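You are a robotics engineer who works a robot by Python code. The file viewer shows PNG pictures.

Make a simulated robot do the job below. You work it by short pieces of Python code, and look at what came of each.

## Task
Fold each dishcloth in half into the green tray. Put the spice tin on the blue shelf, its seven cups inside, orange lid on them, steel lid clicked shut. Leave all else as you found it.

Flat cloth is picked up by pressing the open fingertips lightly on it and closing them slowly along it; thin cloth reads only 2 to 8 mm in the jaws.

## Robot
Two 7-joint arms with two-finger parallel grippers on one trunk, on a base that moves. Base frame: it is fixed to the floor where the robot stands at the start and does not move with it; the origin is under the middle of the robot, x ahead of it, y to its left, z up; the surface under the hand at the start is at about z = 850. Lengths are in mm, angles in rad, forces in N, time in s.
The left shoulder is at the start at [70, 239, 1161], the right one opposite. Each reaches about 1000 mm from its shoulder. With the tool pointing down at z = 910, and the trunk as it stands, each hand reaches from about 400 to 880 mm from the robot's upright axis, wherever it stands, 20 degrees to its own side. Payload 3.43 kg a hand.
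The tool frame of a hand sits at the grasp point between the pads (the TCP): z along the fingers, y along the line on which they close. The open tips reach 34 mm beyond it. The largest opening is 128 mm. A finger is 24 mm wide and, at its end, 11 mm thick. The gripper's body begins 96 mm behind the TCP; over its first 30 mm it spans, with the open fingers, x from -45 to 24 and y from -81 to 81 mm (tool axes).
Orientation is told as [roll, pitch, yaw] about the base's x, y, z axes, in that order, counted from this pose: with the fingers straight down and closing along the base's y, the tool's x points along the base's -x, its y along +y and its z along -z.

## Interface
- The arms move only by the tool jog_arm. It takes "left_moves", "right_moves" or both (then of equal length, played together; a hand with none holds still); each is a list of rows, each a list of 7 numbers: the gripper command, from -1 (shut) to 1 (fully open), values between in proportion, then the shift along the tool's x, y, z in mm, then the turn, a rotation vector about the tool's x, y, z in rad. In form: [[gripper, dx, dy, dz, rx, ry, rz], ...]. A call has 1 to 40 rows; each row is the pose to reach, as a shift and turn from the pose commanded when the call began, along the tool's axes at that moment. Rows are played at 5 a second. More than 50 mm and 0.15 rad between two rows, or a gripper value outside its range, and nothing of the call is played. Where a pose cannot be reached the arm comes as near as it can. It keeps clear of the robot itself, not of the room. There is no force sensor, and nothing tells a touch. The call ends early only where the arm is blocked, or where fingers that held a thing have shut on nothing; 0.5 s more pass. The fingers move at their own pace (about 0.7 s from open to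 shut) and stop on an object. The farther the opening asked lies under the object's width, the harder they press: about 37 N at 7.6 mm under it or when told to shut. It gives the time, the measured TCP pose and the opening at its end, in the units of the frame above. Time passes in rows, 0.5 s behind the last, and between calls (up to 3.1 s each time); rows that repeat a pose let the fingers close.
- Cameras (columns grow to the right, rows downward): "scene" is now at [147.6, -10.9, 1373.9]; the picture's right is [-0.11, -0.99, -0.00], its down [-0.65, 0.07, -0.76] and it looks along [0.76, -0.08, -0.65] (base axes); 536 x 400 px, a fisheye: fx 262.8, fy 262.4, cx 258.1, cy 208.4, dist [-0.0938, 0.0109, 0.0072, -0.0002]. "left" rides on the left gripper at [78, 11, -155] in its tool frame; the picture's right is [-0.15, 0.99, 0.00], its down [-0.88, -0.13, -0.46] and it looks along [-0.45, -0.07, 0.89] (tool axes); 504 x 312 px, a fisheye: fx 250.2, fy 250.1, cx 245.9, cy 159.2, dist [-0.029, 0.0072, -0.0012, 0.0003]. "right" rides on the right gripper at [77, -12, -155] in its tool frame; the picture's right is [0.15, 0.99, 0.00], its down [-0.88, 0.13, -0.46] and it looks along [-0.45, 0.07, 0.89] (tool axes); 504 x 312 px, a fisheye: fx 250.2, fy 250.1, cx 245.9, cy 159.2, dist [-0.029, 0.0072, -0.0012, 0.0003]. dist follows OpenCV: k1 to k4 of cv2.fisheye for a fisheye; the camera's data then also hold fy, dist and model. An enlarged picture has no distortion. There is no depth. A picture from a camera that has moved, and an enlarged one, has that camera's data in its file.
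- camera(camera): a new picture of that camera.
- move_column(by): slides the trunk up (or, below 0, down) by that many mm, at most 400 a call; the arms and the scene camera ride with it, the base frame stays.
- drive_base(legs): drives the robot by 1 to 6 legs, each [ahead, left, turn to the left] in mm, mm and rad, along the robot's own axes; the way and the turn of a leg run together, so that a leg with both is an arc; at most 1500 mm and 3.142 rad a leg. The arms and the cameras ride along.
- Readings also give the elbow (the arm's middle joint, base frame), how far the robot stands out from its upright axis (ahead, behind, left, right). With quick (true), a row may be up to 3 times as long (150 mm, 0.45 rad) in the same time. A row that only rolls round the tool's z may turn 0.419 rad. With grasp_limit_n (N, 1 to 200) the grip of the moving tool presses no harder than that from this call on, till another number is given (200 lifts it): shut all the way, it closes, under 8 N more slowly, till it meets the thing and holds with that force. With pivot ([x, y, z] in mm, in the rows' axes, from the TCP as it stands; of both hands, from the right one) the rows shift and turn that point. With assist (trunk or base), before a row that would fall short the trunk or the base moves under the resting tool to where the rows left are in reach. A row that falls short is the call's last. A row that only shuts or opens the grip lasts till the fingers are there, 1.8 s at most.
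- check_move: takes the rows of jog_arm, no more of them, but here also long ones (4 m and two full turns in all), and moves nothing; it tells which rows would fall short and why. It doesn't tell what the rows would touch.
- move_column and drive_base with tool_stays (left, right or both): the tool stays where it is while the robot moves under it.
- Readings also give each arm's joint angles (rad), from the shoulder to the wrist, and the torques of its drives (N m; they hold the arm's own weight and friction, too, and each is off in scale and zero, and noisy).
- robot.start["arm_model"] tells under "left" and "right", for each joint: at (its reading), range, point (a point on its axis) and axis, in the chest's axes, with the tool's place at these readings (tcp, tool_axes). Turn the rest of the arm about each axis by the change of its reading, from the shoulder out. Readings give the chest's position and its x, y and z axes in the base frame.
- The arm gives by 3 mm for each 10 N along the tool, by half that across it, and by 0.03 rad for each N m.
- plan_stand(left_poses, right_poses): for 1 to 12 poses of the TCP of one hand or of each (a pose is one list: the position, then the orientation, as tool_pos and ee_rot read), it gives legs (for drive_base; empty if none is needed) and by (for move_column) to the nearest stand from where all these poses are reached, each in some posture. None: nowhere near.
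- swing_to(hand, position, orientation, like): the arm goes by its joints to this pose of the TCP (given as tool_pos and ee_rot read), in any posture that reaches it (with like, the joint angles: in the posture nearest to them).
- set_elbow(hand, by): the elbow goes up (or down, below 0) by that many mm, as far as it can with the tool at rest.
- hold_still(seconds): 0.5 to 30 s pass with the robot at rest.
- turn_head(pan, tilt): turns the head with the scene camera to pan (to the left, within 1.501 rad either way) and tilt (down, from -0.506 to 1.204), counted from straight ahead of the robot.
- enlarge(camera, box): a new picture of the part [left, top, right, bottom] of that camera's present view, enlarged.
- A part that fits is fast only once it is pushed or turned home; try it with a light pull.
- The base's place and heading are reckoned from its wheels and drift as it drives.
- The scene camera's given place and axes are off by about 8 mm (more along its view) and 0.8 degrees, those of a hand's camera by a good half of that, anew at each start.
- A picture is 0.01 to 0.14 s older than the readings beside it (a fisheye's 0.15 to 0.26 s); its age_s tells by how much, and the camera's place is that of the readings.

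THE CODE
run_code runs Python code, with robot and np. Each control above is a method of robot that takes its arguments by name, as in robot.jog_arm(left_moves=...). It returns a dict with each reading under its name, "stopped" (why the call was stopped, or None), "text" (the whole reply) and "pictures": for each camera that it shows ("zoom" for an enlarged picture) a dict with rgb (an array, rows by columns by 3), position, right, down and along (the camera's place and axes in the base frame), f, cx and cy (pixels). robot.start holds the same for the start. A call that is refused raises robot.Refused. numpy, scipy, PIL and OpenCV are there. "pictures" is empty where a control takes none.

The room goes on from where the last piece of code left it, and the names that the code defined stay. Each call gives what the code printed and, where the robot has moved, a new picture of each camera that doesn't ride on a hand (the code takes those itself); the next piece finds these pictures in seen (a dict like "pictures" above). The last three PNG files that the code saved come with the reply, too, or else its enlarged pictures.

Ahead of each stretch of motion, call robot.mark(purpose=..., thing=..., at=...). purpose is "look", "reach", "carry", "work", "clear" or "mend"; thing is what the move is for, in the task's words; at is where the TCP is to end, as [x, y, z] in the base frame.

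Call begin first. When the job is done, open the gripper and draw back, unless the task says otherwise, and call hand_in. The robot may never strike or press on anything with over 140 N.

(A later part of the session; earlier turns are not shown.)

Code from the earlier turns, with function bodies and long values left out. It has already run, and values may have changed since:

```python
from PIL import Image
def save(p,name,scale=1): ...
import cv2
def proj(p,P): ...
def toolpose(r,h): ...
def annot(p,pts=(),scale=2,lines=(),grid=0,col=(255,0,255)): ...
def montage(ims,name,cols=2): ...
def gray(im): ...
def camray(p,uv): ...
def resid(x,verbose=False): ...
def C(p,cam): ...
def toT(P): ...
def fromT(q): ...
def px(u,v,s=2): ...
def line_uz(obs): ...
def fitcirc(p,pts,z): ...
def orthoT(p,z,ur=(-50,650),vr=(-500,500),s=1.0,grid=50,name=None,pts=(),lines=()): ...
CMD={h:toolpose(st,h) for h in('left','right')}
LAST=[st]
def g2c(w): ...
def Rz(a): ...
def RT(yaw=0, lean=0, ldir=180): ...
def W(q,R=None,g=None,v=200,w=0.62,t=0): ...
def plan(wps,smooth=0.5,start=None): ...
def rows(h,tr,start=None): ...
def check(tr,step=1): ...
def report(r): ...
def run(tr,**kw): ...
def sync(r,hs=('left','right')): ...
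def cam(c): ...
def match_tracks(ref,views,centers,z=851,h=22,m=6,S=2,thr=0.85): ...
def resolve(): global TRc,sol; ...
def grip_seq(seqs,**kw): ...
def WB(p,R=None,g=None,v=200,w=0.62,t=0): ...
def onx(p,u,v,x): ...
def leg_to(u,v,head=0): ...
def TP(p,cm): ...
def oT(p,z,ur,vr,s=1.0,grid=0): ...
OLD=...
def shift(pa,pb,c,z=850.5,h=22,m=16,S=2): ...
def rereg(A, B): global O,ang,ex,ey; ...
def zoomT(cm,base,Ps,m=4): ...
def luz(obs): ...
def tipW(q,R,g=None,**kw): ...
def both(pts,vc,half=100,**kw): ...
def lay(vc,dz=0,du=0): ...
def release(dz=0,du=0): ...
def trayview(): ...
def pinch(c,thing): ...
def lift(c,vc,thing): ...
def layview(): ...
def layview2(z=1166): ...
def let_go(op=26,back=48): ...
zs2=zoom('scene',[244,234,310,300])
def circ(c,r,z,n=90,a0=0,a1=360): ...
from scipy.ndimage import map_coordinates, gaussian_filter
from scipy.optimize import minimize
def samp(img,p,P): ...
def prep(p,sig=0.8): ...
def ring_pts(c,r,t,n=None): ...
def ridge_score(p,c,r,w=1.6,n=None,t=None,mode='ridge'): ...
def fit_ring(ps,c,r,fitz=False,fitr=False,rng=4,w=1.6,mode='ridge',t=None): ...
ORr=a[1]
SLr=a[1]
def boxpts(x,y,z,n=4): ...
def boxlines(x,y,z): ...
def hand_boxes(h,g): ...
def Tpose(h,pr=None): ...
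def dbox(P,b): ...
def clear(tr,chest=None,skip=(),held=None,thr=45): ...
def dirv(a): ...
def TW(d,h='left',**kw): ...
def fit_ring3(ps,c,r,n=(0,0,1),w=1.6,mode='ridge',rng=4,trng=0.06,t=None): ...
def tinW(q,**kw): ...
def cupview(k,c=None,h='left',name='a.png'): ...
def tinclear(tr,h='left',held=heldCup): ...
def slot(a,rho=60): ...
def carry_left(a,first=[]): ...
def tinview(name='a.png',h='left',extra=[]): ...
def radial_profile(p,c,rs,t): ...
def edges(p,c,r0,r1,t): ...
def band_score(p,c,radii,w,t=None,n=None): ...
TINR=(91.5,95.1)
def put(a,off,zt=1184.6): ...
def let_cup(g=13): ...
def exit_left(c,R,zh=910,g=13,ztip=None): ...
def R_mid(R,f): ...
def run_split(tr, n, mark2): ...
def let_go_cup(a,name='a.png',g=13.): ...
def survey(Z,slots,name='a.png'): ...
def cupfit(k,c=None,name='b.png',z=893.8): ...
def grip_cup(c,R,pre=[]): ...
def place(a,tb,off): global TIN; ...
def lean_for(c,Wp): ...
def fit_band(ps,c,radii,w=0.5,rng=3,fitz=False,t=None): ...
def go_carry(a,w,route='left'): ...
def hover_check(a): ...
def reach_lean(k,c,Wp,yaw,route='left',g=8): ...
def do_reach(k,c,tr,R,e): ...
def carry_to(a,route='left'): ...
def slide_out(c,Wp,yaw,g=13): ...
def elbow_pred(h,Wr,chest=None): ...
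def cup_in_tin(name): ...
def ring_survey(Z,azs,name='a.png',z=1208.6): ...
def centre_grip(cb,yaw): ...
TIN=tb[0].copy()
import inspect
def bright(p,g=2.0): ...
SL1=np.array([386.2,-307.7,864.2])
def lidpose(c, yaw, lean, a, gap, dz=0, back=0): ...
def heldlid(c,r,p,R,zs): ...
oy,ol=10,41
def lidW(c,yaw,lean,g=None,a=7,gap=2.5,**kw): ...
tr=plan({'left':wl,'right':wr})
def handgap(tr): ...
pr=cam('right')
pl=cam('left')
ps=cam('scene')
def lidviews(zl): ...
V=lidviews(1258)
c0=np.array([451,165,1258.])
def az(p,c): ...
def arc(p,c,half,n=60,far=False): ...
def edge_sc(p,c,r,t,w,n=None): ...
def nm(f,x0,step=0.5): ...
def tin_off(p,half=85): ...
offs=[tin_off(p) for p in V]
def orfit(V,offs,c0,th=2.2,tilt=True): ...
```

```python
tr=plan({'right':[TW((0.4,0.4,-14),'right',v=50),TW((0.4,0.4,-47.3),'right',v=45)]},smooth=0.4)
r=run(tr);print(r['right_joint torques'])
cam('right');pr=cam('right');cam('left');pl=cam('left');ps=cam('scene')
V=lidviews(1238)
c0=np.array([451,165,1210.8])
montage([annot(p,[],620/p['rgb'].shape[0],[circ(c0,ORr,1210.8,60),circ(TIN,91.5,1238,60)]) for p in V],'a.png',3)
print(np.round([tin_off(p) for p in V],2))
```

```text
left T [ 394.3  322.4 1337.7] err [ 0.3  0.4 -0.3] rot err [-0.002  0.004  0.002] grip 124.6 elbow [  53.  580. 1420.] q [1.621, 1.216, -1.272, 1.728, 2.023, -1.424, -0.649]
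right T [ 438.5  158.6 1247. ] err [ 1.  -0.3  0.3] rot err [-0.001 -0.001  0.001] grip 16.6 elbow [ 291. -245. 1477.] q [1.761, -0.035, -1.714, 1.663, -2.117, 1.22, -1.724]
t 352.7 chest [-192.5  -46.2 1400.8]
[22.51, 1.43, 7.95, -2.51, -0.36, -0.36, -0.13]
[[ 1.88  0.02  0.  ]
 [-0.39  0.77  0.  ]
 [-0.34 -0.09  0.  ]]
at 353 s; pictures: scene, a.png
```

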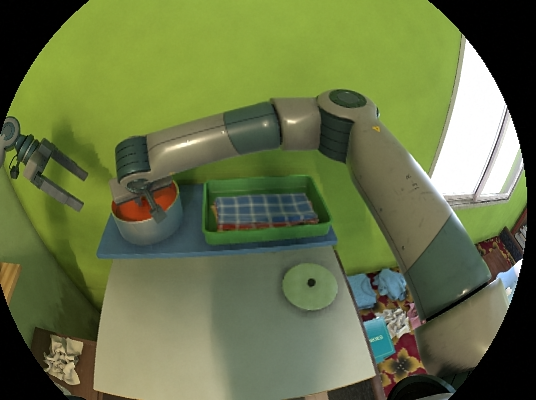

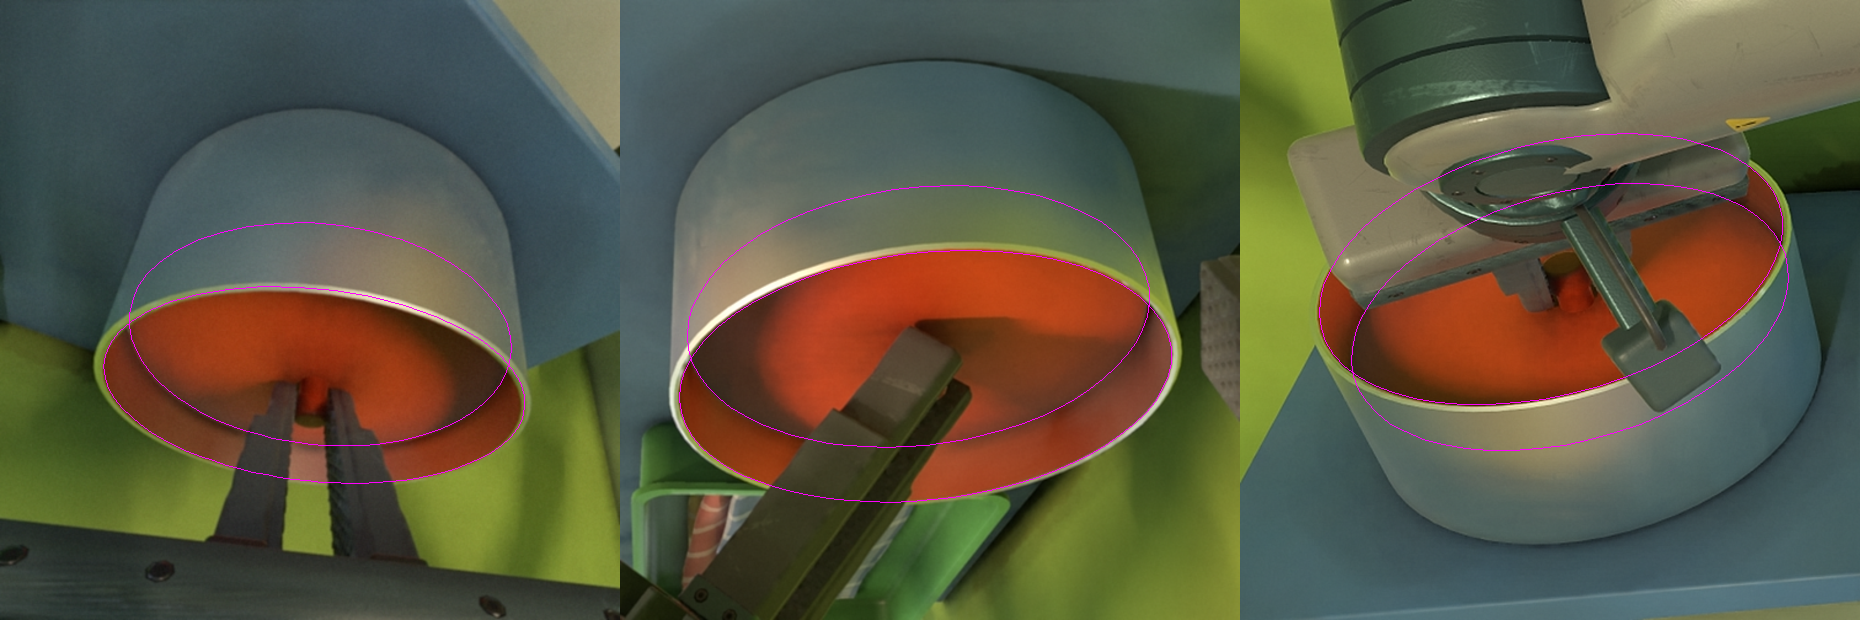

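```python
sy,sl_=10,32
SL2=SL1+[1,-1.5,0.8]
pS,RS=lidpose(SL2,sy,sl_,7,2.5);hoS=lidpose(SL2,sy,sl_,7,2.5,dz=8,back=34)[0]
p_,R_=CMD['right']
pre={'right':[(p_,R_,30.),(p_,R_,48.)]}
st={'right':(p_,R_,48.)}
Rt_=Tpose('right')[1];pT=Tpose('right')[0]
wr=[W(pT-45*Rt_[:,2]+[0,0,22],R_,g=50,v=130),tipW((305,85,1285),RT(20,36,200),g=50,v=260),tipW((278,-15,1180),RT(14,30,194),g=52,v=260),tipW((290,-170,1030),RT(10,28,190),g=54,v=270),tipW((335,-295,945),RS,g=54,v=250),W(hoS,RS,g=54,v=150)]
tr=plan({'right':wr},start=st);tr={'right':pre['right']+tr['right']}
r=check(tr);clear(tr,thr=50,skip=('tin',))
tips=np.vstack([boxpts(*hand_boxes('right',50)[k],n=4) for k in('tipA','tipB','finA','finB','body')])
print(tinclear(tr,'right',tips)[:12])
t2=plan({'right':[W(pS,RS,g=40)]},start={'right':tr['right'][-1]});clear(t2,thr=60)
```

```text
every row is in reach
right 22 rows; reach 330 569 [('tipB', 'shelf', 31, 11), ('tipB', 'tray', 39, 10), ('finB', 'shelf', 40, 12), ('box', 'shelf', 44, 17), ('tipA', 'shelf', 45, 12), ('ring', 'shelf', 47, 21), ('wrist', 'shelf', 49, 21)]
[41, 41, 44, 42, 46, 39, 35, 55, 71, 90, 115, 140]
right 4 rows; reach 455 485 [('tipA', 'table', 18, 3), ('tipB', 'table', 18, 3), ('wrist', 'shelf', 39, 3), ('finA', 'table', 40, 3), ('finB', 'table', 40, 3), ('ring', 'shelf', 48, 0), ('box', 'shelf', 56, 0)]
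at 353 s; pictures: scene
```

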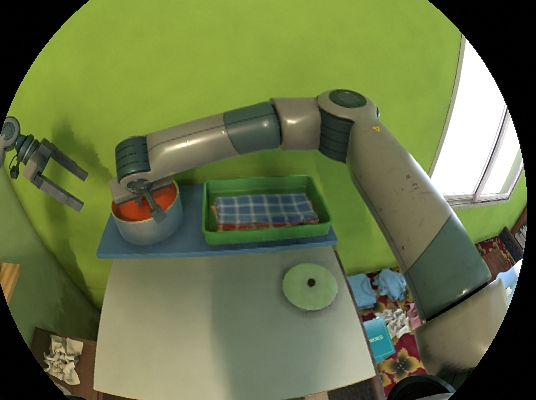

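```python
q1=pT-55*Rt_[:,2]+[0,0,24]
tr=plan({'right':[W(q1,R_,g=50,v=130)]},start=st,smooth=0.4);tr={'right':pre['right']+tr['right']}
print(tinclear(tr,'right',tips))
robot.mark(purpose='clear',thing='orange lid',at=fromT(q1).tolist())
r=run(tr)
cam('right');pr=cam('right');cam('left');pl=cam('left');ps=cam('scene')
V=lidviews(1238)
c0=np.array([451,165,1210.8])
montage([annot(p,[],620/p['rgb'].shape[0],[circ(c0,ORr,1210.8,60),circ(c0,9,1231,30)]) for p in V],'a.png',3)
print(np.round([tin_off(p) for p in V],2))
```

```text
[41, 41, 43, 42, 49, 55, 57]
left T [ 394.9  322.7 1337.3] err [ 0.9  0.7 -0.7] rot err [-0.002  0.006  0.001] grip 124.6 elbow [  54.  579. 1420.] q [1.621, 1.216, -1.272, 1.726, 2.023, -1.424, -0.649]
right T [ 406.6  143.6 1311.6] err [ 1.8 -0.  -0.6] rot err [-0.002 -0.     0.002] grip 50.8 elbow [ 282. -261. 1522.] q [1.862, 0.005, -1.637, 1.765, -2.012, 1.299, -1.709]
t 354.9 chest [-192.3  -46.  1400.8]
[[ 1.6  -0.    0.  ]
 [ 0.19  1.4   0.  ]
 [-0.15 -0.02  0.  ]]
at 355 s; pictures: scene, a.png
```

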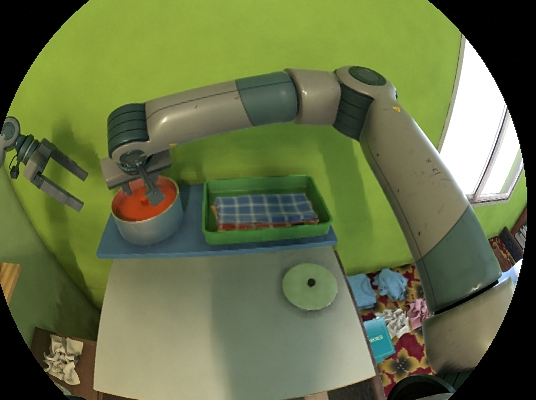

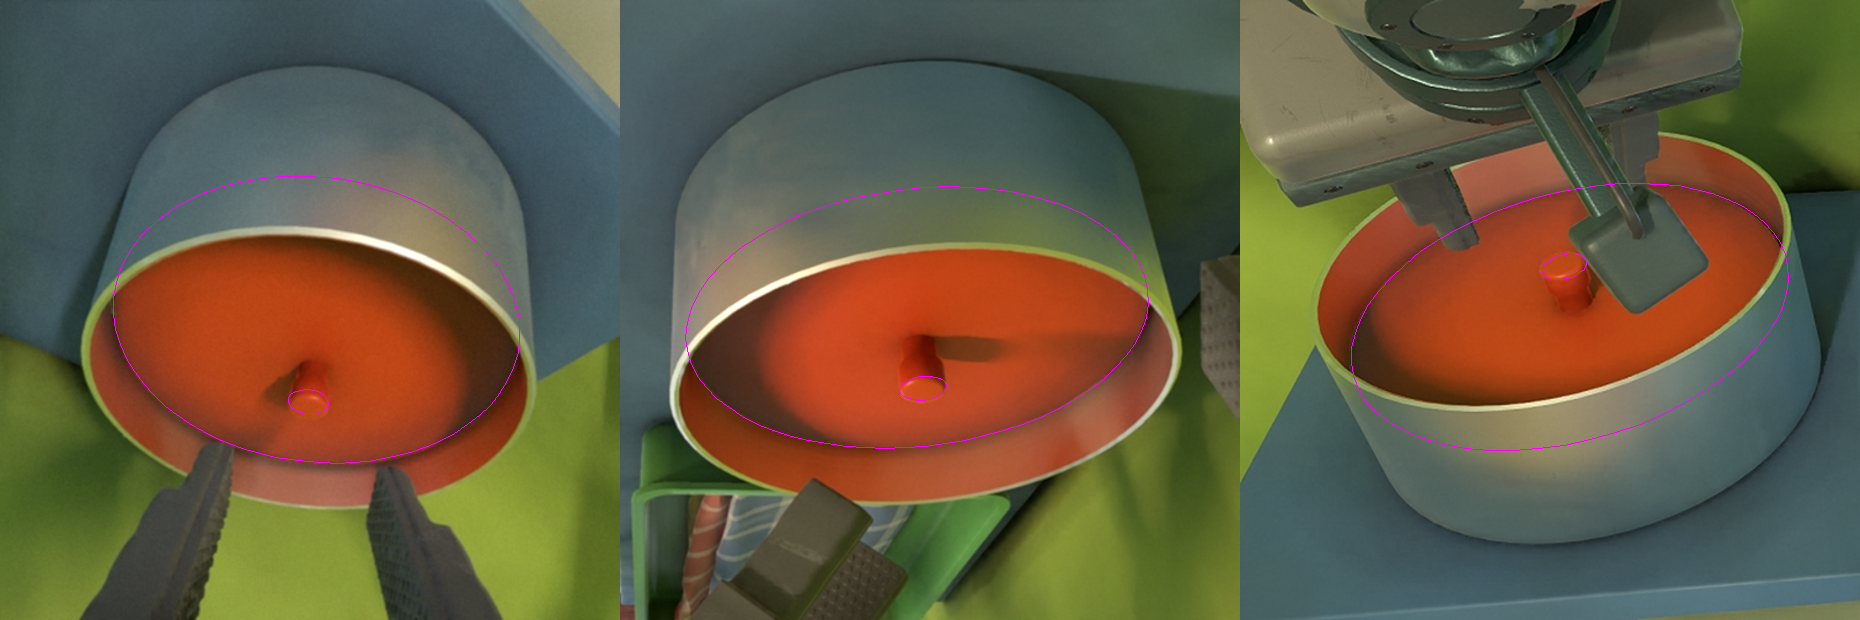

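```python
OLD['tin_or']=V
wr=[tipW((305,88,1288),RT(20,36,200),g=50,v=240),tipW((274,-15,1180),RT(14,30,194),g=52,v=260),tipW((288,-170,1030),RT(10,28,190),g=54,v=270),tipW((335,-295,945),RS,g=54,v=250),W(hoS,RS,g=54,v=150)]
tr=plan({'right':wr})
r=check(tr);clear(tr,thr=50,skip=('tin',));print(tinclear(tr,'right',tips)[:8])
assert 'every row' in r['text']
robot.mark(purpose='reach',thing='steel lid',at=fromT(pS).tolist())
r=run(tr)
cam('right');pr=cam('right');save(pr,'r.png',2)
zs2=TP(zoomT('right',pr,circ(SL1,110,860,16)),'right')
zk3=TP(zoomT('right',pr,np.vstack([circ(SL1,28,864,16),circ(SL1,28,900,16)])),'right')
print(fit_ring([zs2],SL1,SLr,mode='edge',rng=6),fit_ring([zs2],SL1,SLr,mode='edge',rng=6,fitz=True))
montage([annot(bright(zs2,1.3),[],1.5,[circ(SL1,SLr,864.2,60),circ(SL1,SLr,850,60)]),annot(bright(zk3,1.8),[],1.5,[circ(SL1,7,864.2,30),circ(SL1,14,888,30),circ(SL1,14,875,30)])],'a.png',2)
```

```text
every row is in reach
right 18 rows; reach 327 533 [('tipB', 'shelf', 34, 7), ('finB', 'shelf', 42, 8), ('tipB', 'tray', 44, 6), ('box', 'shelf', 45, 13), ('ring', 'shelf', 47, 17), ('tipA', 'shelf', 48, 7), ('wrist', 'shelf', 49, 17)]
[52, 42, 49, 65, 78, 99, 123, 148]
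Traceback (most recent call last):
  File "code109", line 7, in <module>
    r=run(tr)
  File "code13", line 61, in run
    r=robot.jog_arm(**args,**kw)
Refused: row 9 steps farther than a row can; nothing moved
at 355 s; pictures: scene
```

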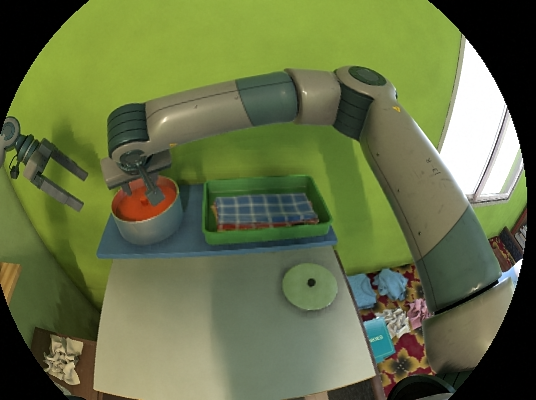

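```python
for w in wr: w['v']=min(w['v'],240)
tr=plan({'right':wr})
r=check(tr);assert 'every row' in r['text']
robot.mark(purpose='reach',thing='steel lid',at=fromT(pS).tolist())
r=run(tr)
cam('right');pr=cam('right');save(pr,'r.png',2)
zs2=TP(zoomT('right',pr,circ(SL1,110,860,16)),'right')
zk3=TP(zoomT('right',pr,np.vstack([circ(SL1,28,864,16),circ(SL1,28,900,16)])),'right')
print(fit_ring([zs2],SL1,SLr,mode='edge',rng=6),fit_ring([zs2],SL1,SLr,mode='edge',rng=6,fitz=True))
montage([annot(bright(zs2,1.3),[],1.5,[circ(SL1,SLr,864.2,60),circ(SL1,SLr,850,60)]),annot(bright(zk3,1.8),[],1.5,[circ(SL1,7,864.2,30),circ(SL1,14,888,30),circ(SL1,14,875,30)])],'a.png',2)
```

```text
every row is in reach
left T [ 394.7  321.9 1337.7] err [ 0.7 -0.1 -0.3] rot err [-0.002  0.004  0.002] grip 124.6 elbow [  53.  580. 1419.] q [1.621, 1.218, -1.272, 1.721, 2.025, -1.426, -0.654]
right T [ 359.2 -315.3  939.2] err [ 0.6 -1.  -0.3] rot err [0.001 0.005 0.002] grip 53.6 elbow [ 141. -612. 1316.] q [1.325, 0.911, -2.068, 2.087, -2.74, 0.946, -1.621]
t 359.5 chest [-192.9  -48.5 1400.2]
(array([ 386.79 , -308.596,  864.2  ]), np.float64(97.86197994031413), np.float64(9.966257095336914)) (array([ 386.157, -308.49 ,  865.437]), np.float64(97.86197994031413), np.float64(10.28685474395752))
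at 360 s; pictures: scene, r.png, a.png
```

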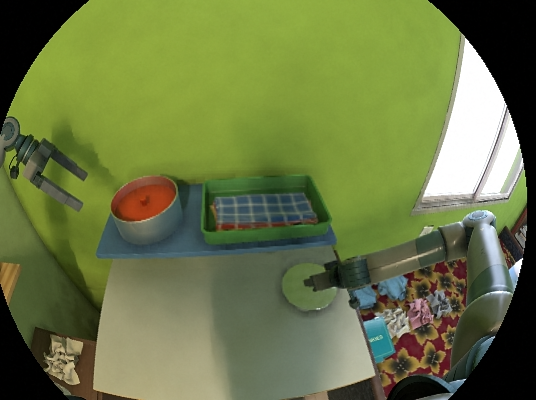

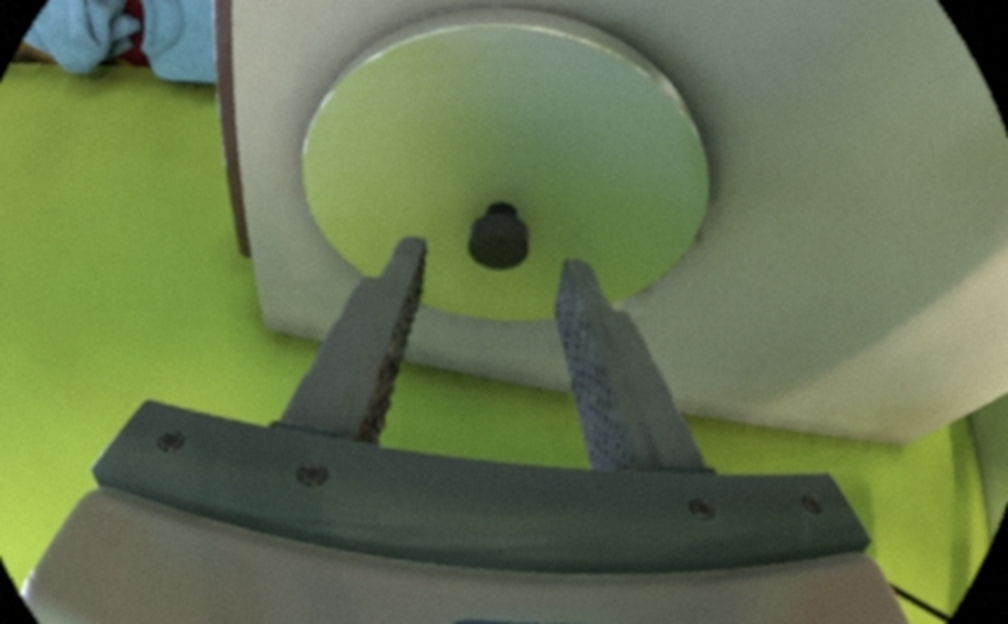

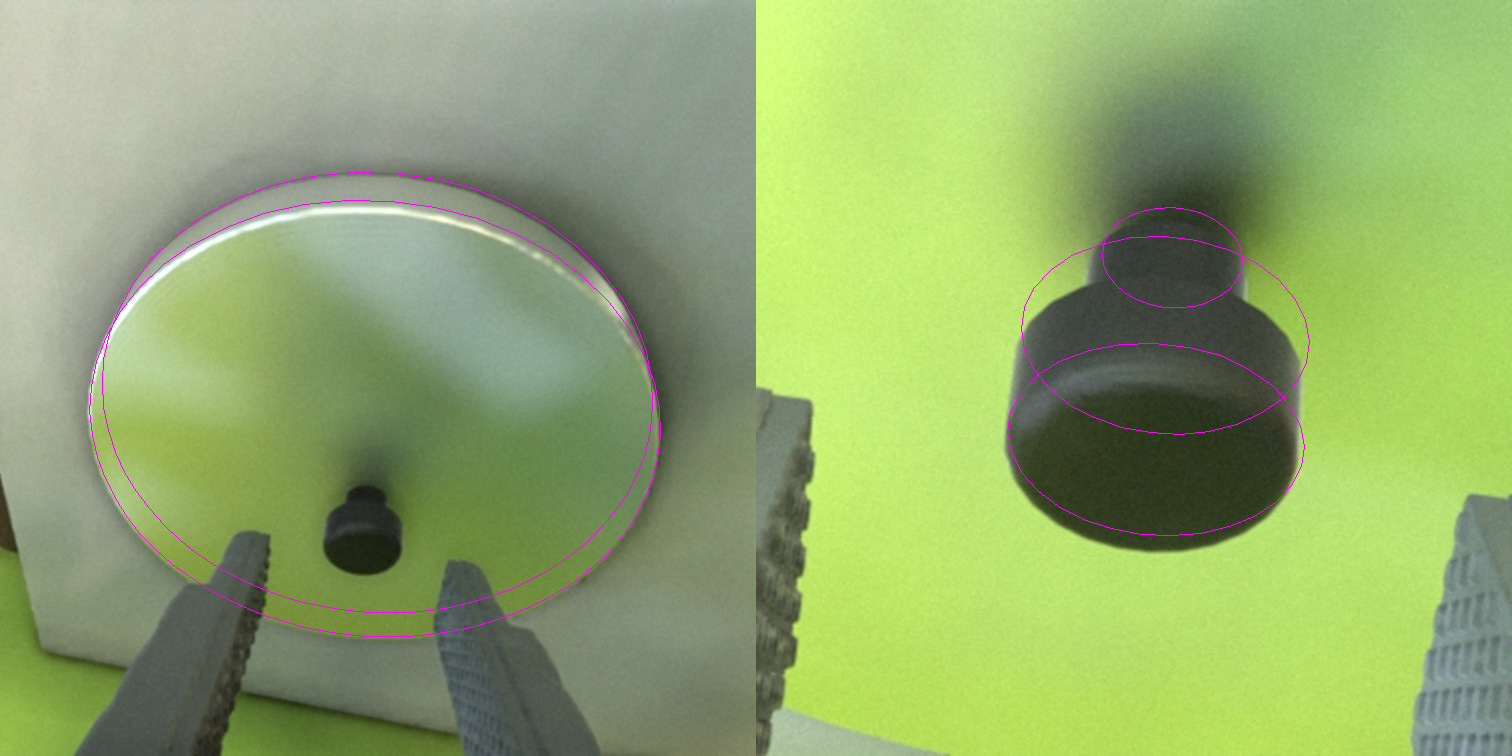

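```python
SL2=np.array([386.2,-308.0,865.5])
pS,RS=lidpose(SL2,sy,sl_,7,2.5);hS=heldlid(SL2,98,pS,RS,[850.5,865.5])
tr=plan({'right':[W(pS,RS,g=43,v=70)]},smooth=0.4)
clear(tr,thr=50)
p_,R_,_=tr['right'][-1]
tr['right']+=[(p_,R_,35.),(p_,R_,28.),(p_,R_,0.)]
r=run(tr)
print(r['right_joint torques'])
cam('right');pr=cam('right')
zg=TP(zoomT('right',pr,circ(SL2,110,860,16)),'right');zk4=TP(zoomT('right',pr,np.vstack([circ(SL2,30,864,16),circ(SL2,30,900,16)])),'right')
OLD['sl_grip']=(zg,zk4,toolpose(r,'right'))
print(fit_ring([zg],SL2,SLr,mode='edge',rng=4,fitz=True))
montage([annot(bright(zg,1.3),[],1.4,[circ(SL2,SLr,864.5,60),circ(SL2,SLr,850.5,60)]),annot(bright(zk4,1.6),[],1.4)],'a.png',2)
```

```text
right 5 rows; reach 452 484 [('tipA', 'table', 18, 4), ('tipB', 'table', 18, 4), ('wrist', 'shelf', 40, 4), ('finA', 'table', 40, 4), ('finB', 'table', 40, 4), ('ring', 'shelf', 48, 0)]
left T [ 394.5  322.  1337.8] err [ 0.5  0.  -0.2] rot err [-0.002  0.004  0.002] grip 124.6 elbow [  53.  580. 1419.] q [1.621, 1.218, -1.272, 1.721, 2.026, -1.426, -0.654]
right T [ 376.2 -310.   903.3] err [ 0.8 -0.1  0.1] rot err [-0.003  0.006  0.002] grip 26.6 elbow [ 153. -596. 1294.] q [1.262, 0.853, -2.056, 1.972, -2.772, 0.895, -1.613]
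t 361.8 chest [-193.   -48.5 1400.2]
[16.83, 3.57, 6.12, 1.81, -0.23, -0.27, -0.11]
(array([ 385.972, -308.911,  865.363]), np.float64(97.86197994031413), np.float64(10.169397354125977))
at 362 s; pictures: scene, a.png
```

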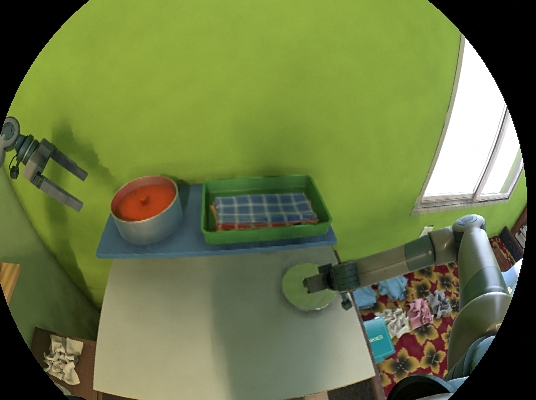

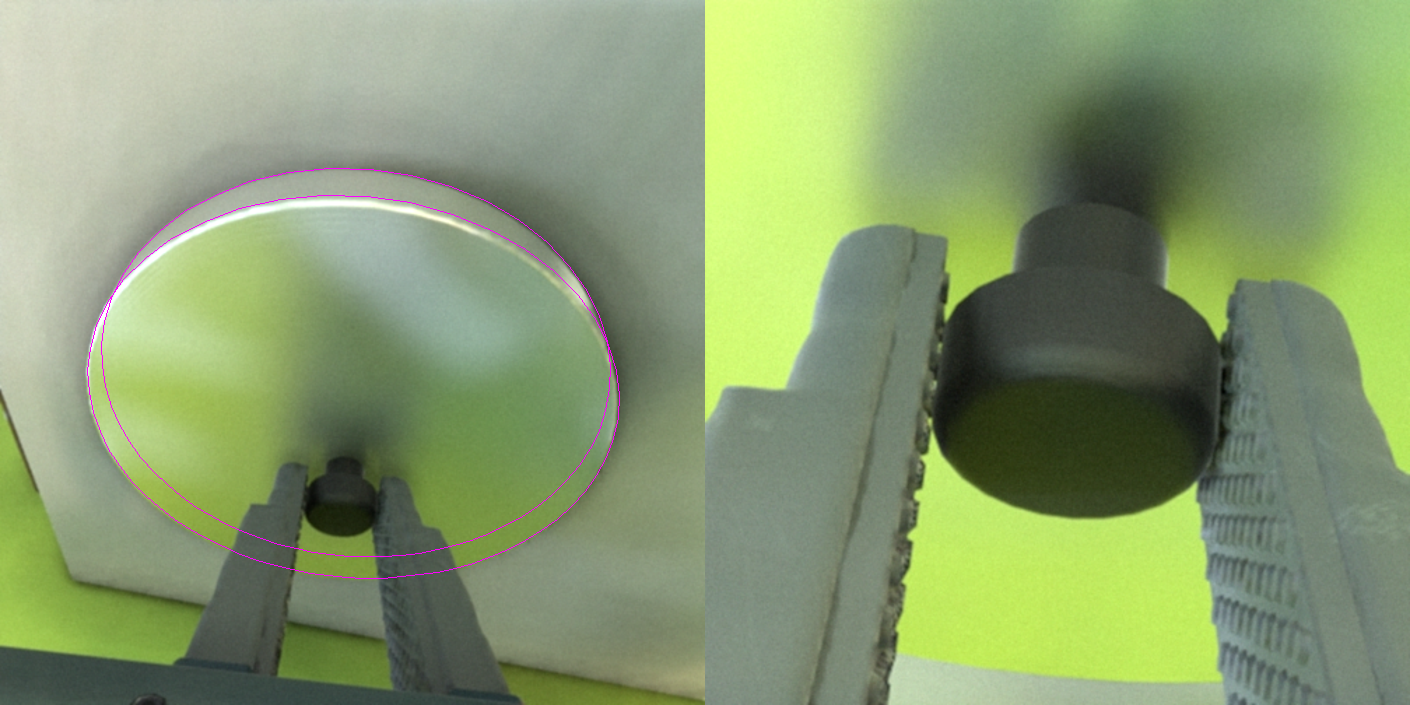

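```python
HELD=hS
wr=[lidW(SL2+[-12,2,14],sy,sl_,v=70),lidW((270,-215,905),sy,sl_,v=220),lidW((200,-45,975),sy,sl_,v=230),lidW((194,55,1170),14,sl_,v=235),lidW((208,98,1292),19,sl_,v=230),lidW((385,146,1292),25,sl_,v=220),lidW((450.3,165.2,1263),25,sl_,v=110)]
tr=plan({'right':wr})
r=check(tr);clear(tr,held={'right':hS},thr=50,skip=('tin',));print(tinclear(tr,'right',hS)[-12:])
print(handgap({'left':[(CMD['left'][0],CMD['left'][1],124)]*len(tr['right']),'right':tr['right']})[-10:])
P=np.array([t[0] for t in tr['right']]);print(np.linalg.norm(np.diff(P,axis=0),axis=1).max())
```

```text
right hand would fall short: row 6 (row 6: joint 5 at its end (1 is at the shoulder); short by 6.0 mm and 0.0 rad; another posture of the arm reaches the last pose; with assist the robot looks for a place from which the rows are in reach)
right 27 rows; reach 337 610 [('held', 'table', 3, 0), ('tipA', 'table', 20, 0), ('tipB', 'table', 20, 0), ('held', 'shelf', 36, 14), ('wrist', 'shelf', 40, 0), ('finA', 'table', 43, 0), ('finB', 'table', 43, 0)]
[78, 68, 54, 41, 39, 39, 37, 32, 25, 17, 12, 10]
[116, 88, 63, 47, 43, 48, 56, 66, 73, 76]
45.68078474612587
at 362 s; pictures: scene
```

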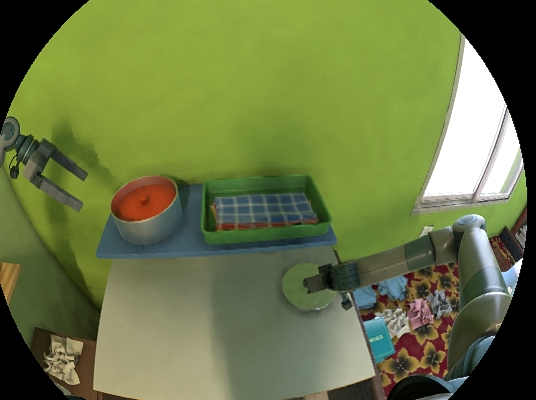

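```python
def variant(a,b,y1,y2):
    return [lidW(SL2+[-12,2,14],sy,sl_,v=70),lidW(a,y1,sl_,v=220),lidW(b,y2,sl_,v=230),lidW((194,55,1170),14,sl_,v=235),lidW((208,98,1292),19,sl_,v=230),lidW((385,146,1292),25,sl_,v=220),lidW((450.3,165.2,1263),25,sl_,v=110)]
res={}
for k,args in enumerate([((300,-215,935),(210,-50,1020),10,10),((290,-215,930),(205,-45,1010),16,18),((290,-215,930),(205,-45,1010),2,2),((310,-200,925),(212,-30,1010),10,10)]):
    tr=plan({'right':variant(*args)});res[k]=tr
    print(k);r=check(tr);clear(tr,held={'right':hS},thr=40,skip=('tin','table'))
```

```text
0
every row is in reach
right 26 rows; reach 325 610 [('held', 'shelf', 35, 13)]
1
every row is in reach
right 26 rows; reach 321 610 [('held', 'shelf', 36, 13)]
2
every row is in reach
right 26 rows; reach 339 610 [('held', 'shelf', 36, 13)]
3
every row is in reach
right 26 rows; reach 342 610 [('held', 'shelf', 35, 13)]
at 362 s; pictures: scene
```

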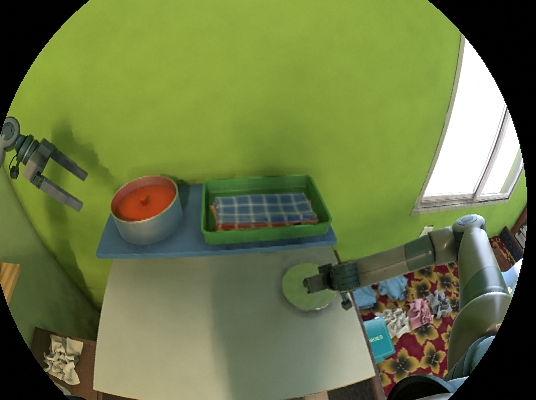

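```python
tr=res[3]
robot.mark(purpose='carry',thing='steel lid',at=fromT(lidpose((451,165,1242),25,sl_,7,2.5)[0]).tolist())
r=run(tr);print(r['right_joint torques'])
cam('right');pr=cam('right');cam('left');pl=cam('left');ps=cam('scene')
def lidviews(zl,R=108):
    P=np.vstack([circ(TIN,R,1200,16),circ(TIN,R,zl+12,16)])
    return [TP(zoomT(c,p,P),c) for c,p in(('right',pr),('left',pl),('scene',ps))]
V=lidviews(1263)
c0=np.array([451,165,1263.])
montage([annot(p,[],620/p['rgb'].shape[0],[]) for p in V]+[annot(p,[],620/p['rgb'].shape[0],[circ(c0,SLr,1262,60),circ(c0,SLr,1248,60),circ(TIN,95.1,1238,60)]) for p in V],'a.png',3)
```

```text
left T [ 394.7  322.5 1337.5] err [ 0.7  0.5 -0.5] rot err [-0.003  0.006  0.001] grip 124.6 elbow [  53.  580. 1422.] q [1.637, 1.22, -1.293, 1.728, 2.028, -1.415, -0.653]
right T [ 441.7  160.2 1300.6] err [ 1.4 -0.4 -0.1] rot err [-0.002  0.003 -0.001] grip 26.6 elbow [ 286. -232. 1493.] q [1.787, -0.065, -1.56, 1.497, -1.869, 1.349, -1.963]
t 368.1 chest [-192.   -45.9 1401.3]
[25.45, 3.48, 9.09, -2.44, -0.63, -0.33, -0.07]
at 368 s; pictures: scene, a.png
```

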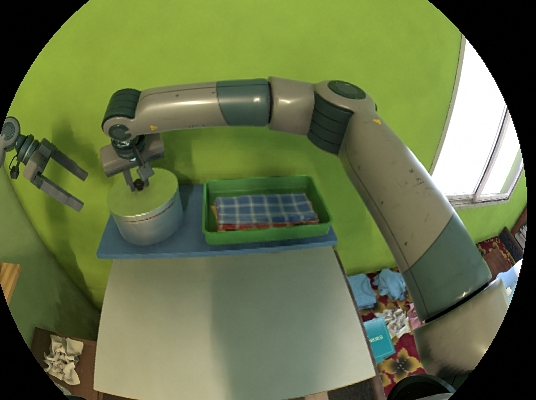

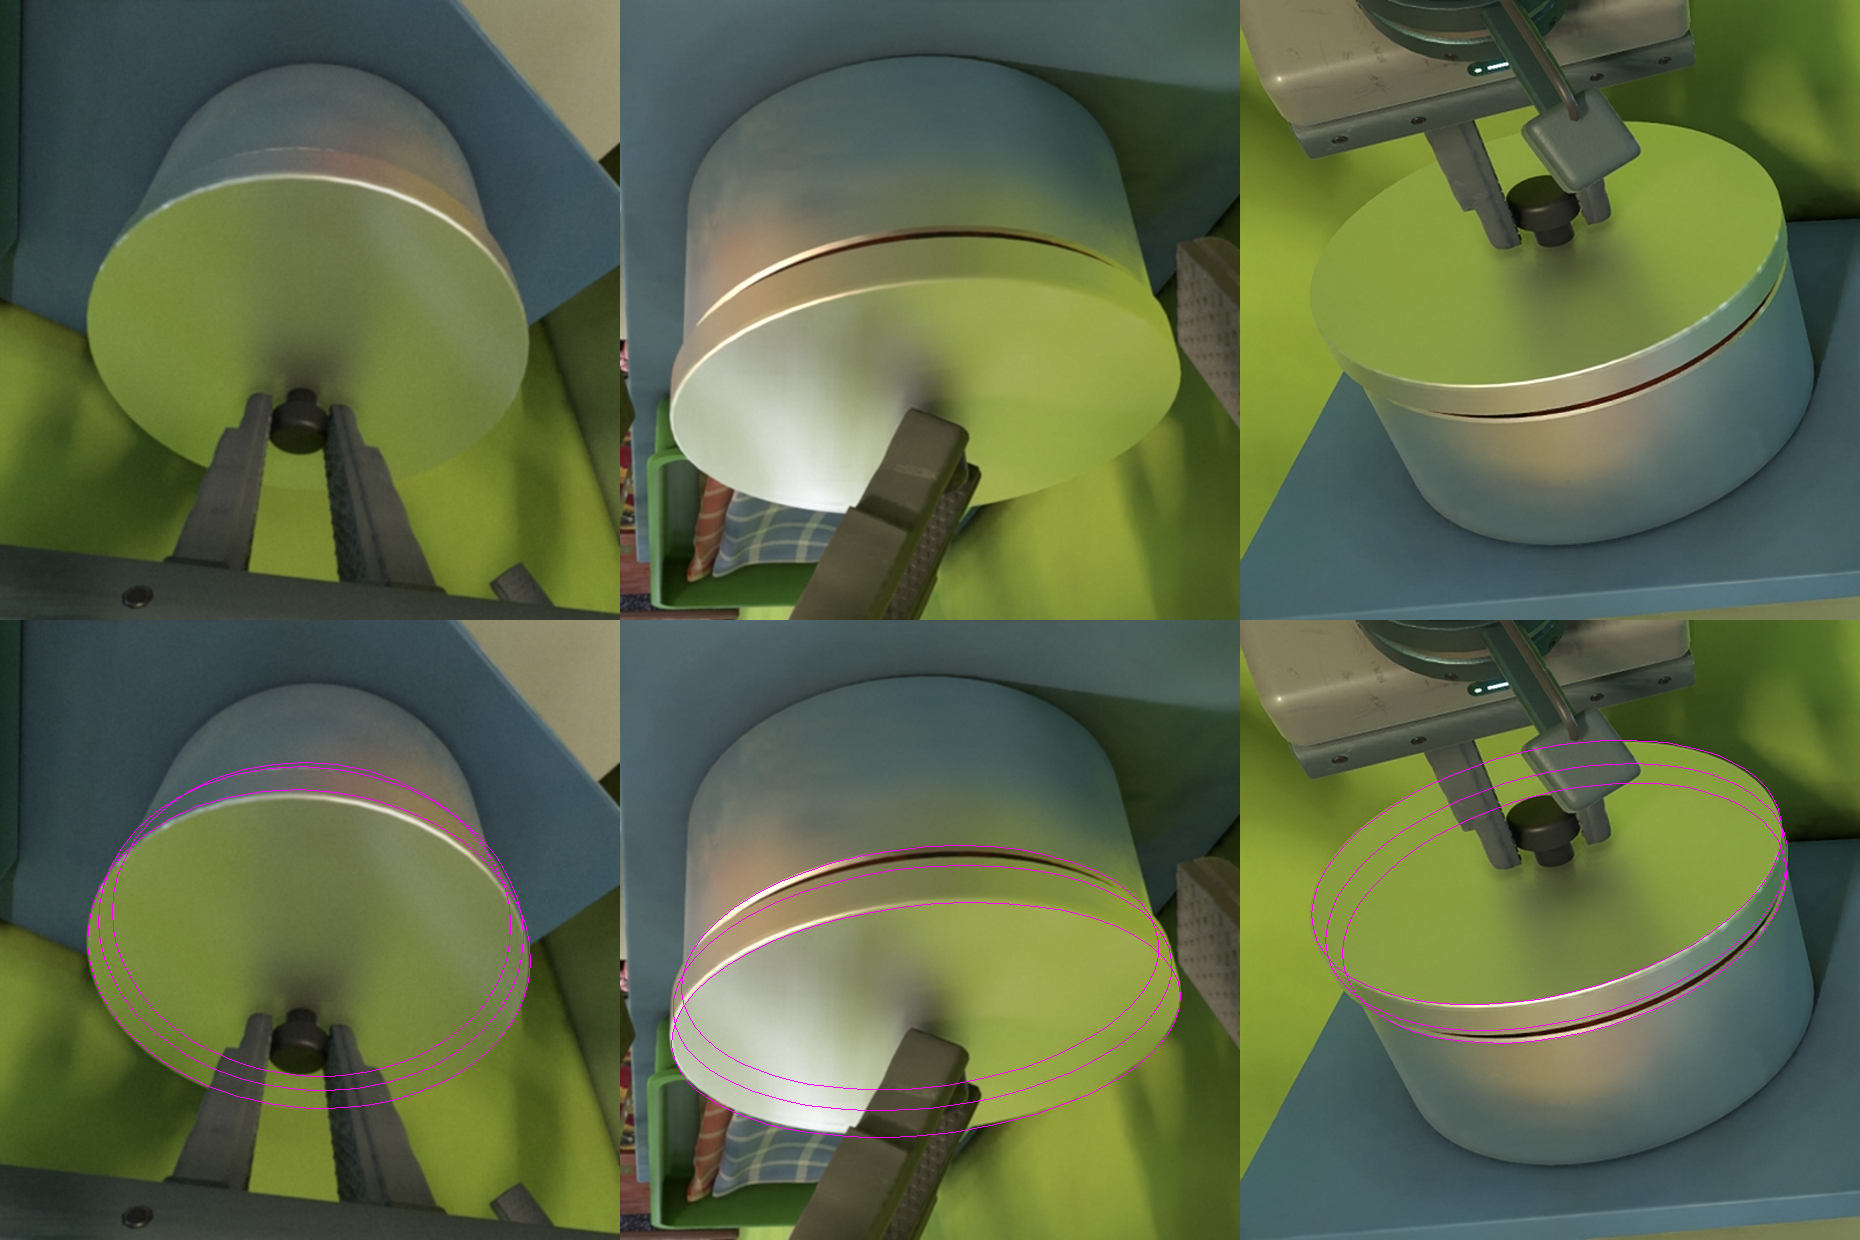

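```python
def vplane(p,c,sr,zr,s=6):
    d=c[:2]-p['position'][:2];d/=np.linalg.norm(d);n=np.array([d[1],-d[0],0])  # n: to the right as seen from the camera
    ss=np.arange(sr[0],sr[1],1/s);zs=np.arange(zr[1],zr[0],-1/s);S,Z=np.meshgrid(ss,zs)
    P=np.stack([c[0]+S*n[0],c[1]+S*n[1],Z],-1);uv=proj(p,P).astype(np.float32)
    return cv2.remap(p['rgb'].astype(np.uint8),uv[...,0],uv[...,1],cv2.INTER_CUBIC),n
def sidezooms(cm,base,zr=(1205,1275)):
    pT=TP(base,cm);d=TIN[:2]-pT['position'][:2];D=np.linalg.norm(d);d/=D;n=np.array([d[1],-d[0],0]);out=[]
    for sg in(-1,1):
        c=np.r_[TIN[:2],0]+sg*n*93-np.r_[d,0]*95*95/D
        P=[c+n*a+[0,0,z] for a in(-25,25) for z in zr]
        out.append(TP(zoomT(cm,base,P),cm))
    return out
SZ={c:sidezooms(c,b) for c,b in(('right',pr),('left',pl),('scene',ps))}
ims=[]
for c in SZ:
    for p in SZ[c]: ims.append(annot(bright(p,1.3),[],560/p['rgb'].shape[0]))
montage([ims[i] for i in(0,2,4,1,3,5)],'a.png',3)
```

```text
at 368 s; pictures: a.png
```

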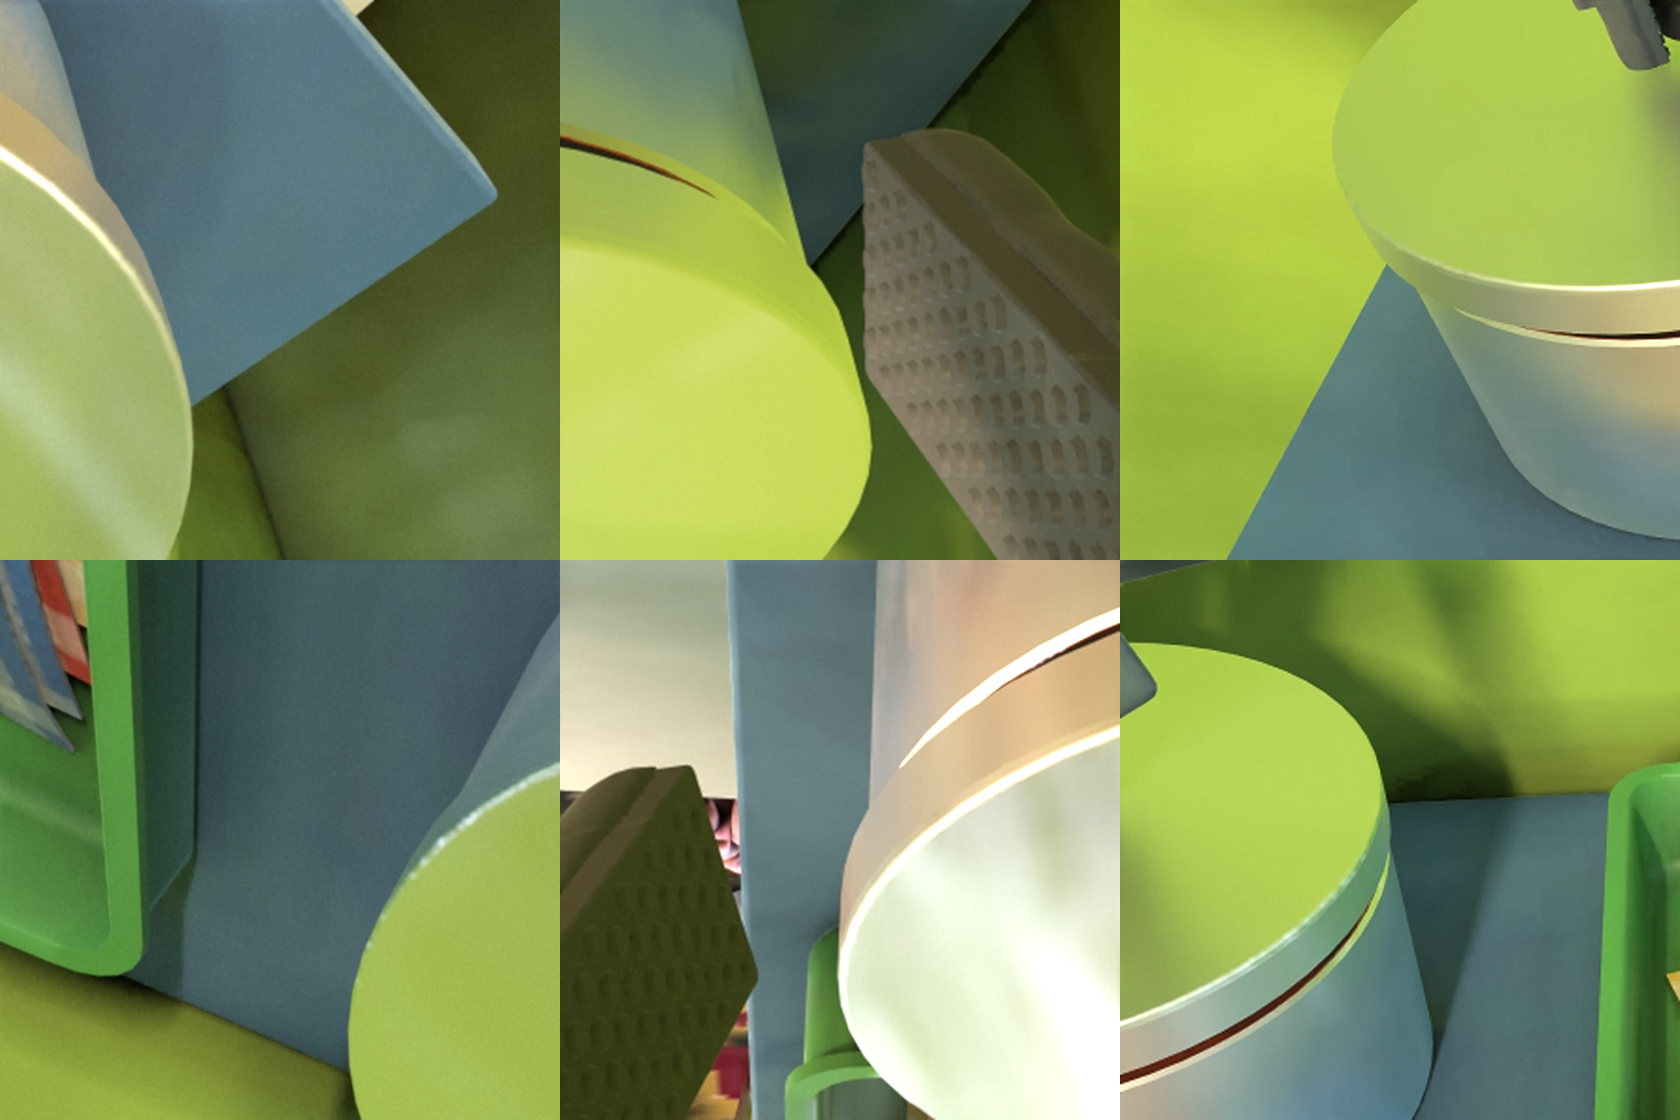

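```python
def sil(p,sg,zs,c=None,rr=np.arange(88,106,0.05)):
    # for each height: colour profile along the radius at which a ray is tangent to a cylinder about the tin's axis
    c=TIN if c is None else c
    d=c[:2]-p['position'][:2];D=np.linalg.norm(d);d/=D;n=np.array([d[1],-d[0]])
    xy=c[:2]+sg*n*(rr*np.sqrt(1-(rr/D)**2))[:,None]-d*(rr**2/D)[:,None]
    P=np.concatenate([np.broadcast_to(xy,(len(zs),)+xy.shape),np.broadcast_to(np.asarray(zs,float)[:,None,None],(len(zs),len(rr),1))],-1)
    uv=proj(p,P).astype(np.float32)
    return cv2.remap(p['rgb'].astype(np.float32),uv[...,0],uv[...,1],cv2.INTER_CUBIC),rr,n
def sil_edge(p,sg,z0,z1,lo,hi):
    im,rr,n=sil(p,sg,np.arange(z0,z1,0.25));m=gaussian_filter(im.mean(0),(4,0));g=np.linalg.norm(np.gradient(m,axis=0),axis=1);k=(rr>lo)&(rr<hi)
    return rr[k][np.argmax(g[k])],g[k].max()
def sidereport(SZ,zl,zt=(1195,1215),show=True):
    ims=[];A=[];b=[]
    for c in SZ:
        e=[]
        for sg,p in zip((-1,1),SZ[c]):
            im,rr,n=sil(p,sg,np.arange(1275,1180,-1/6),rr=np.arange(82,112,1/10));im=np.clip(im*1.2,0,255).astype(np.uint8)
            for x in(95.1,97.9): im[::6,int(round((x-82)*10))]=(255,0,255)
            for z in (1238,1250,1260): im[int((1275-z)*6),::6]=(255,0,0)
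            ims.append(Image.fromarray(im[:,::-1] if sg<0 else im))
            e.append((sil_edge(p,sg,zt[0],zt[1],92,98.5),sil_edge(p,sg,zl[0],zl[1],94,103)))
        t=(e[1][0][0]-e[0][0][0])/2;l=(e[1][1][0]-e[0][1][0])/2
        print(c,'n',np.round(n,2),'tin r',[round(x[0][0],2) for x in e],'lid r',[round(x[1][0],2) for x in e],'str',[round(float(y[1]),1) for x in e for y in x],'offset along n',round(l-t,2))
        A.append(n);b.append(l-t)
    print('offset',np.linalg.lstsq(np.array(A),np.array(b),rcond=None)[0])
    if show: montage(ims,'b.png',6)
sidereport(SZ,(1251,1258))
```

```text
right n [ 0.49 -0.87] tin r [np.float64(93.0), np.float64(95.7)] lid r [np.float64(97.1), np.float64(97.65)] str [4.0, 5.3, 3.9, 3.8] offset along n -1.07
left n [-0.95 -0.31] tin r [np.float64(95.3), np.float64(94.8)] lid r [np.float64(98.45), np.float64(98.75)] str [5.7, 12.3, 7.0, 15.4] offset along n 0.4
scene n [ 0.4  -0.91] tin r [np.float64(95.2), np.float64(94.75)] lid r [np.float64(99.2), np.float64(96.8)] str [4.1, 1.4, 3.5, 9.5] offset along n -0.97
offset [-0.686  0.804]
at 368 s; pictures: b.png
```

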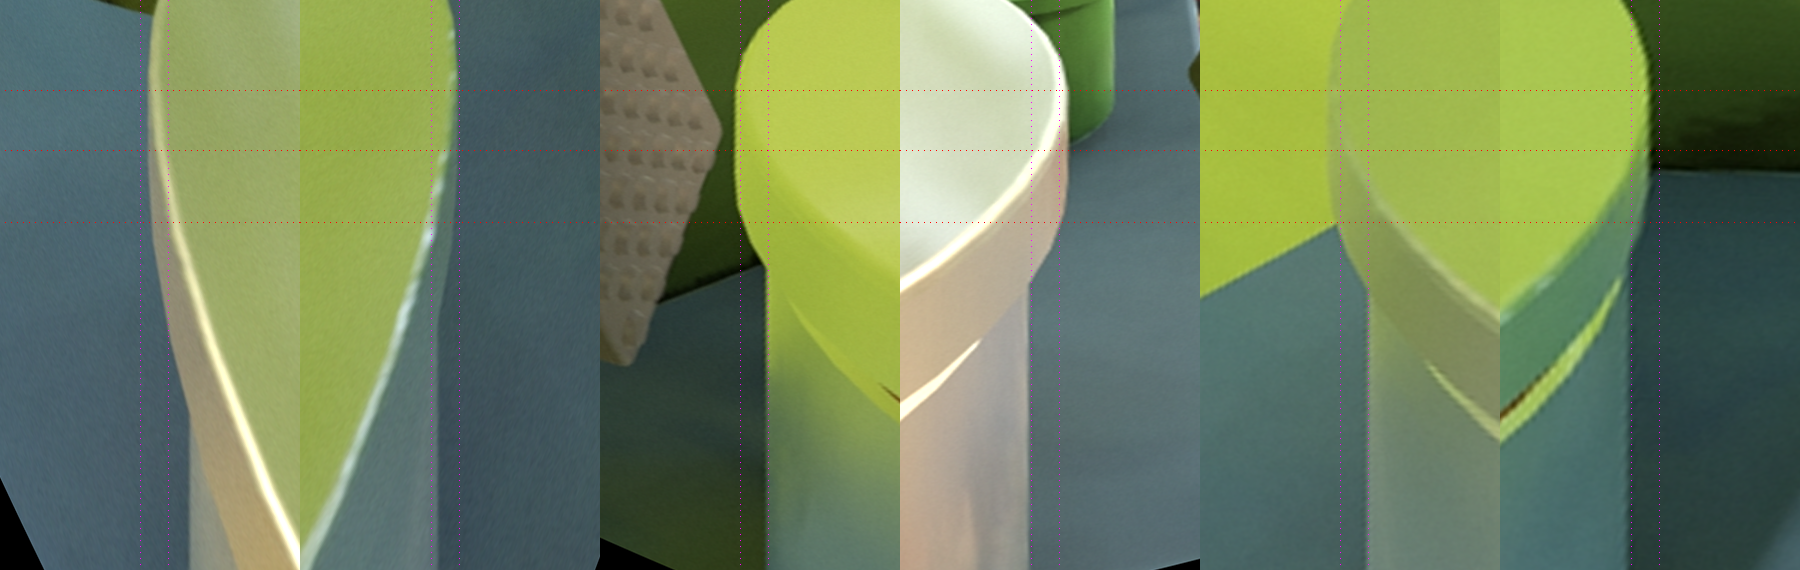

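```python
offsS=[np.array([1.6,-0.2,0]),tin_off(V[1],50),tin_off(V[2],45)];print(offsS)
def slfit(V,offs,c0,seeds=8):
    def f(x):
        n=np.array([x[3]/98,x[4]/98,1]);n/=np.linalg.norm(n);s=0
        for p,o in zip(V,offs):
            s+=edge_sc(p,c0+x[:3]+o-n*(15+x[5]),SLr,arc(p,c0,85),0.7,n)+edge_sc(p,c0+x[:3]+o,SLr-0.4,arc(p,c0,90,80,True),0.7,n)
            s+=ridge_score(p,c0+x[:3]+o,SLr-0.8,1.6,n=n,t=arc(p,c0,60))
        return -s+0.5*((x[0]+0.7)**2+(x[1]-1.0)**2)
    rs=np.random.RandomState(1);S=sorted([nm(f,rs.uniform(-1.5,1.5,6)) for _ in range(seeds)],key=lambda s:s.fun)
    return [(np.round(s.x,2),round(s.fun,2)) for s in S[:4]]
c0=np.array([451.04,164.8,1262.])
F=slfit(V,offsS,c0);print(F)
x=F[0][0];n=np.array([x[3]/98,x[4]/98,1]);t=np.linspace(0,2*np.pi,90)
montage([annot(p,[],900/p['rgb'].shape[0],[ring_pts(c0+x[:3]+o,SLr-0.4,t,n),ring_pts(c0+x[:3]+o-n*(15+x[5]),SLr,t,n)]) for p,o in list(zip(V,offsS))[1:]],'a.png',2)
# in-hand check: the same knob and lid as at the grasp?
zg2=TP(zoomT('right',pr,circ(c0,110,1258,16)),'right')
pg,Rg=Tpose('right',OLD['sl_grip'][2]);pn,Rn=Tpose('right',toolpose(LAST[0],'right'))
print('normal if rigid in hand',Rn@Rg.T@[0,0,1],'centre',pn+Rn@Rg.T@(np.array([386,-308.9,865.4])-pg))
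```

```text
[array([ 1.6, -0.2,  0. ]), array([-0.302,  0.891,  0.   ]), array([2.983, 0.831, 0.   ])]
[(array([-0.59,  0.88, -0.86, -0.05, -0.39,  2.37]), np.float64(-60.25)), (array([-0.65,  0.95, -0.83, -0.01, -0.42,  2.37]), np.float64(-60.23)), (array([-0.61,  0.87, -0.87, -0.06, -0.39,  2.36]), np.float64(-60.21)), (array([-0.56,  0.92, -0.83,  0.  , -0.42,  2.44]), np.float64(-60.16))]
normal if rigid in hand [-0.001 -0.003  1.   ] centre [ 450.937  163.918 1262.718]
at 368 s; pictures: a.png
```

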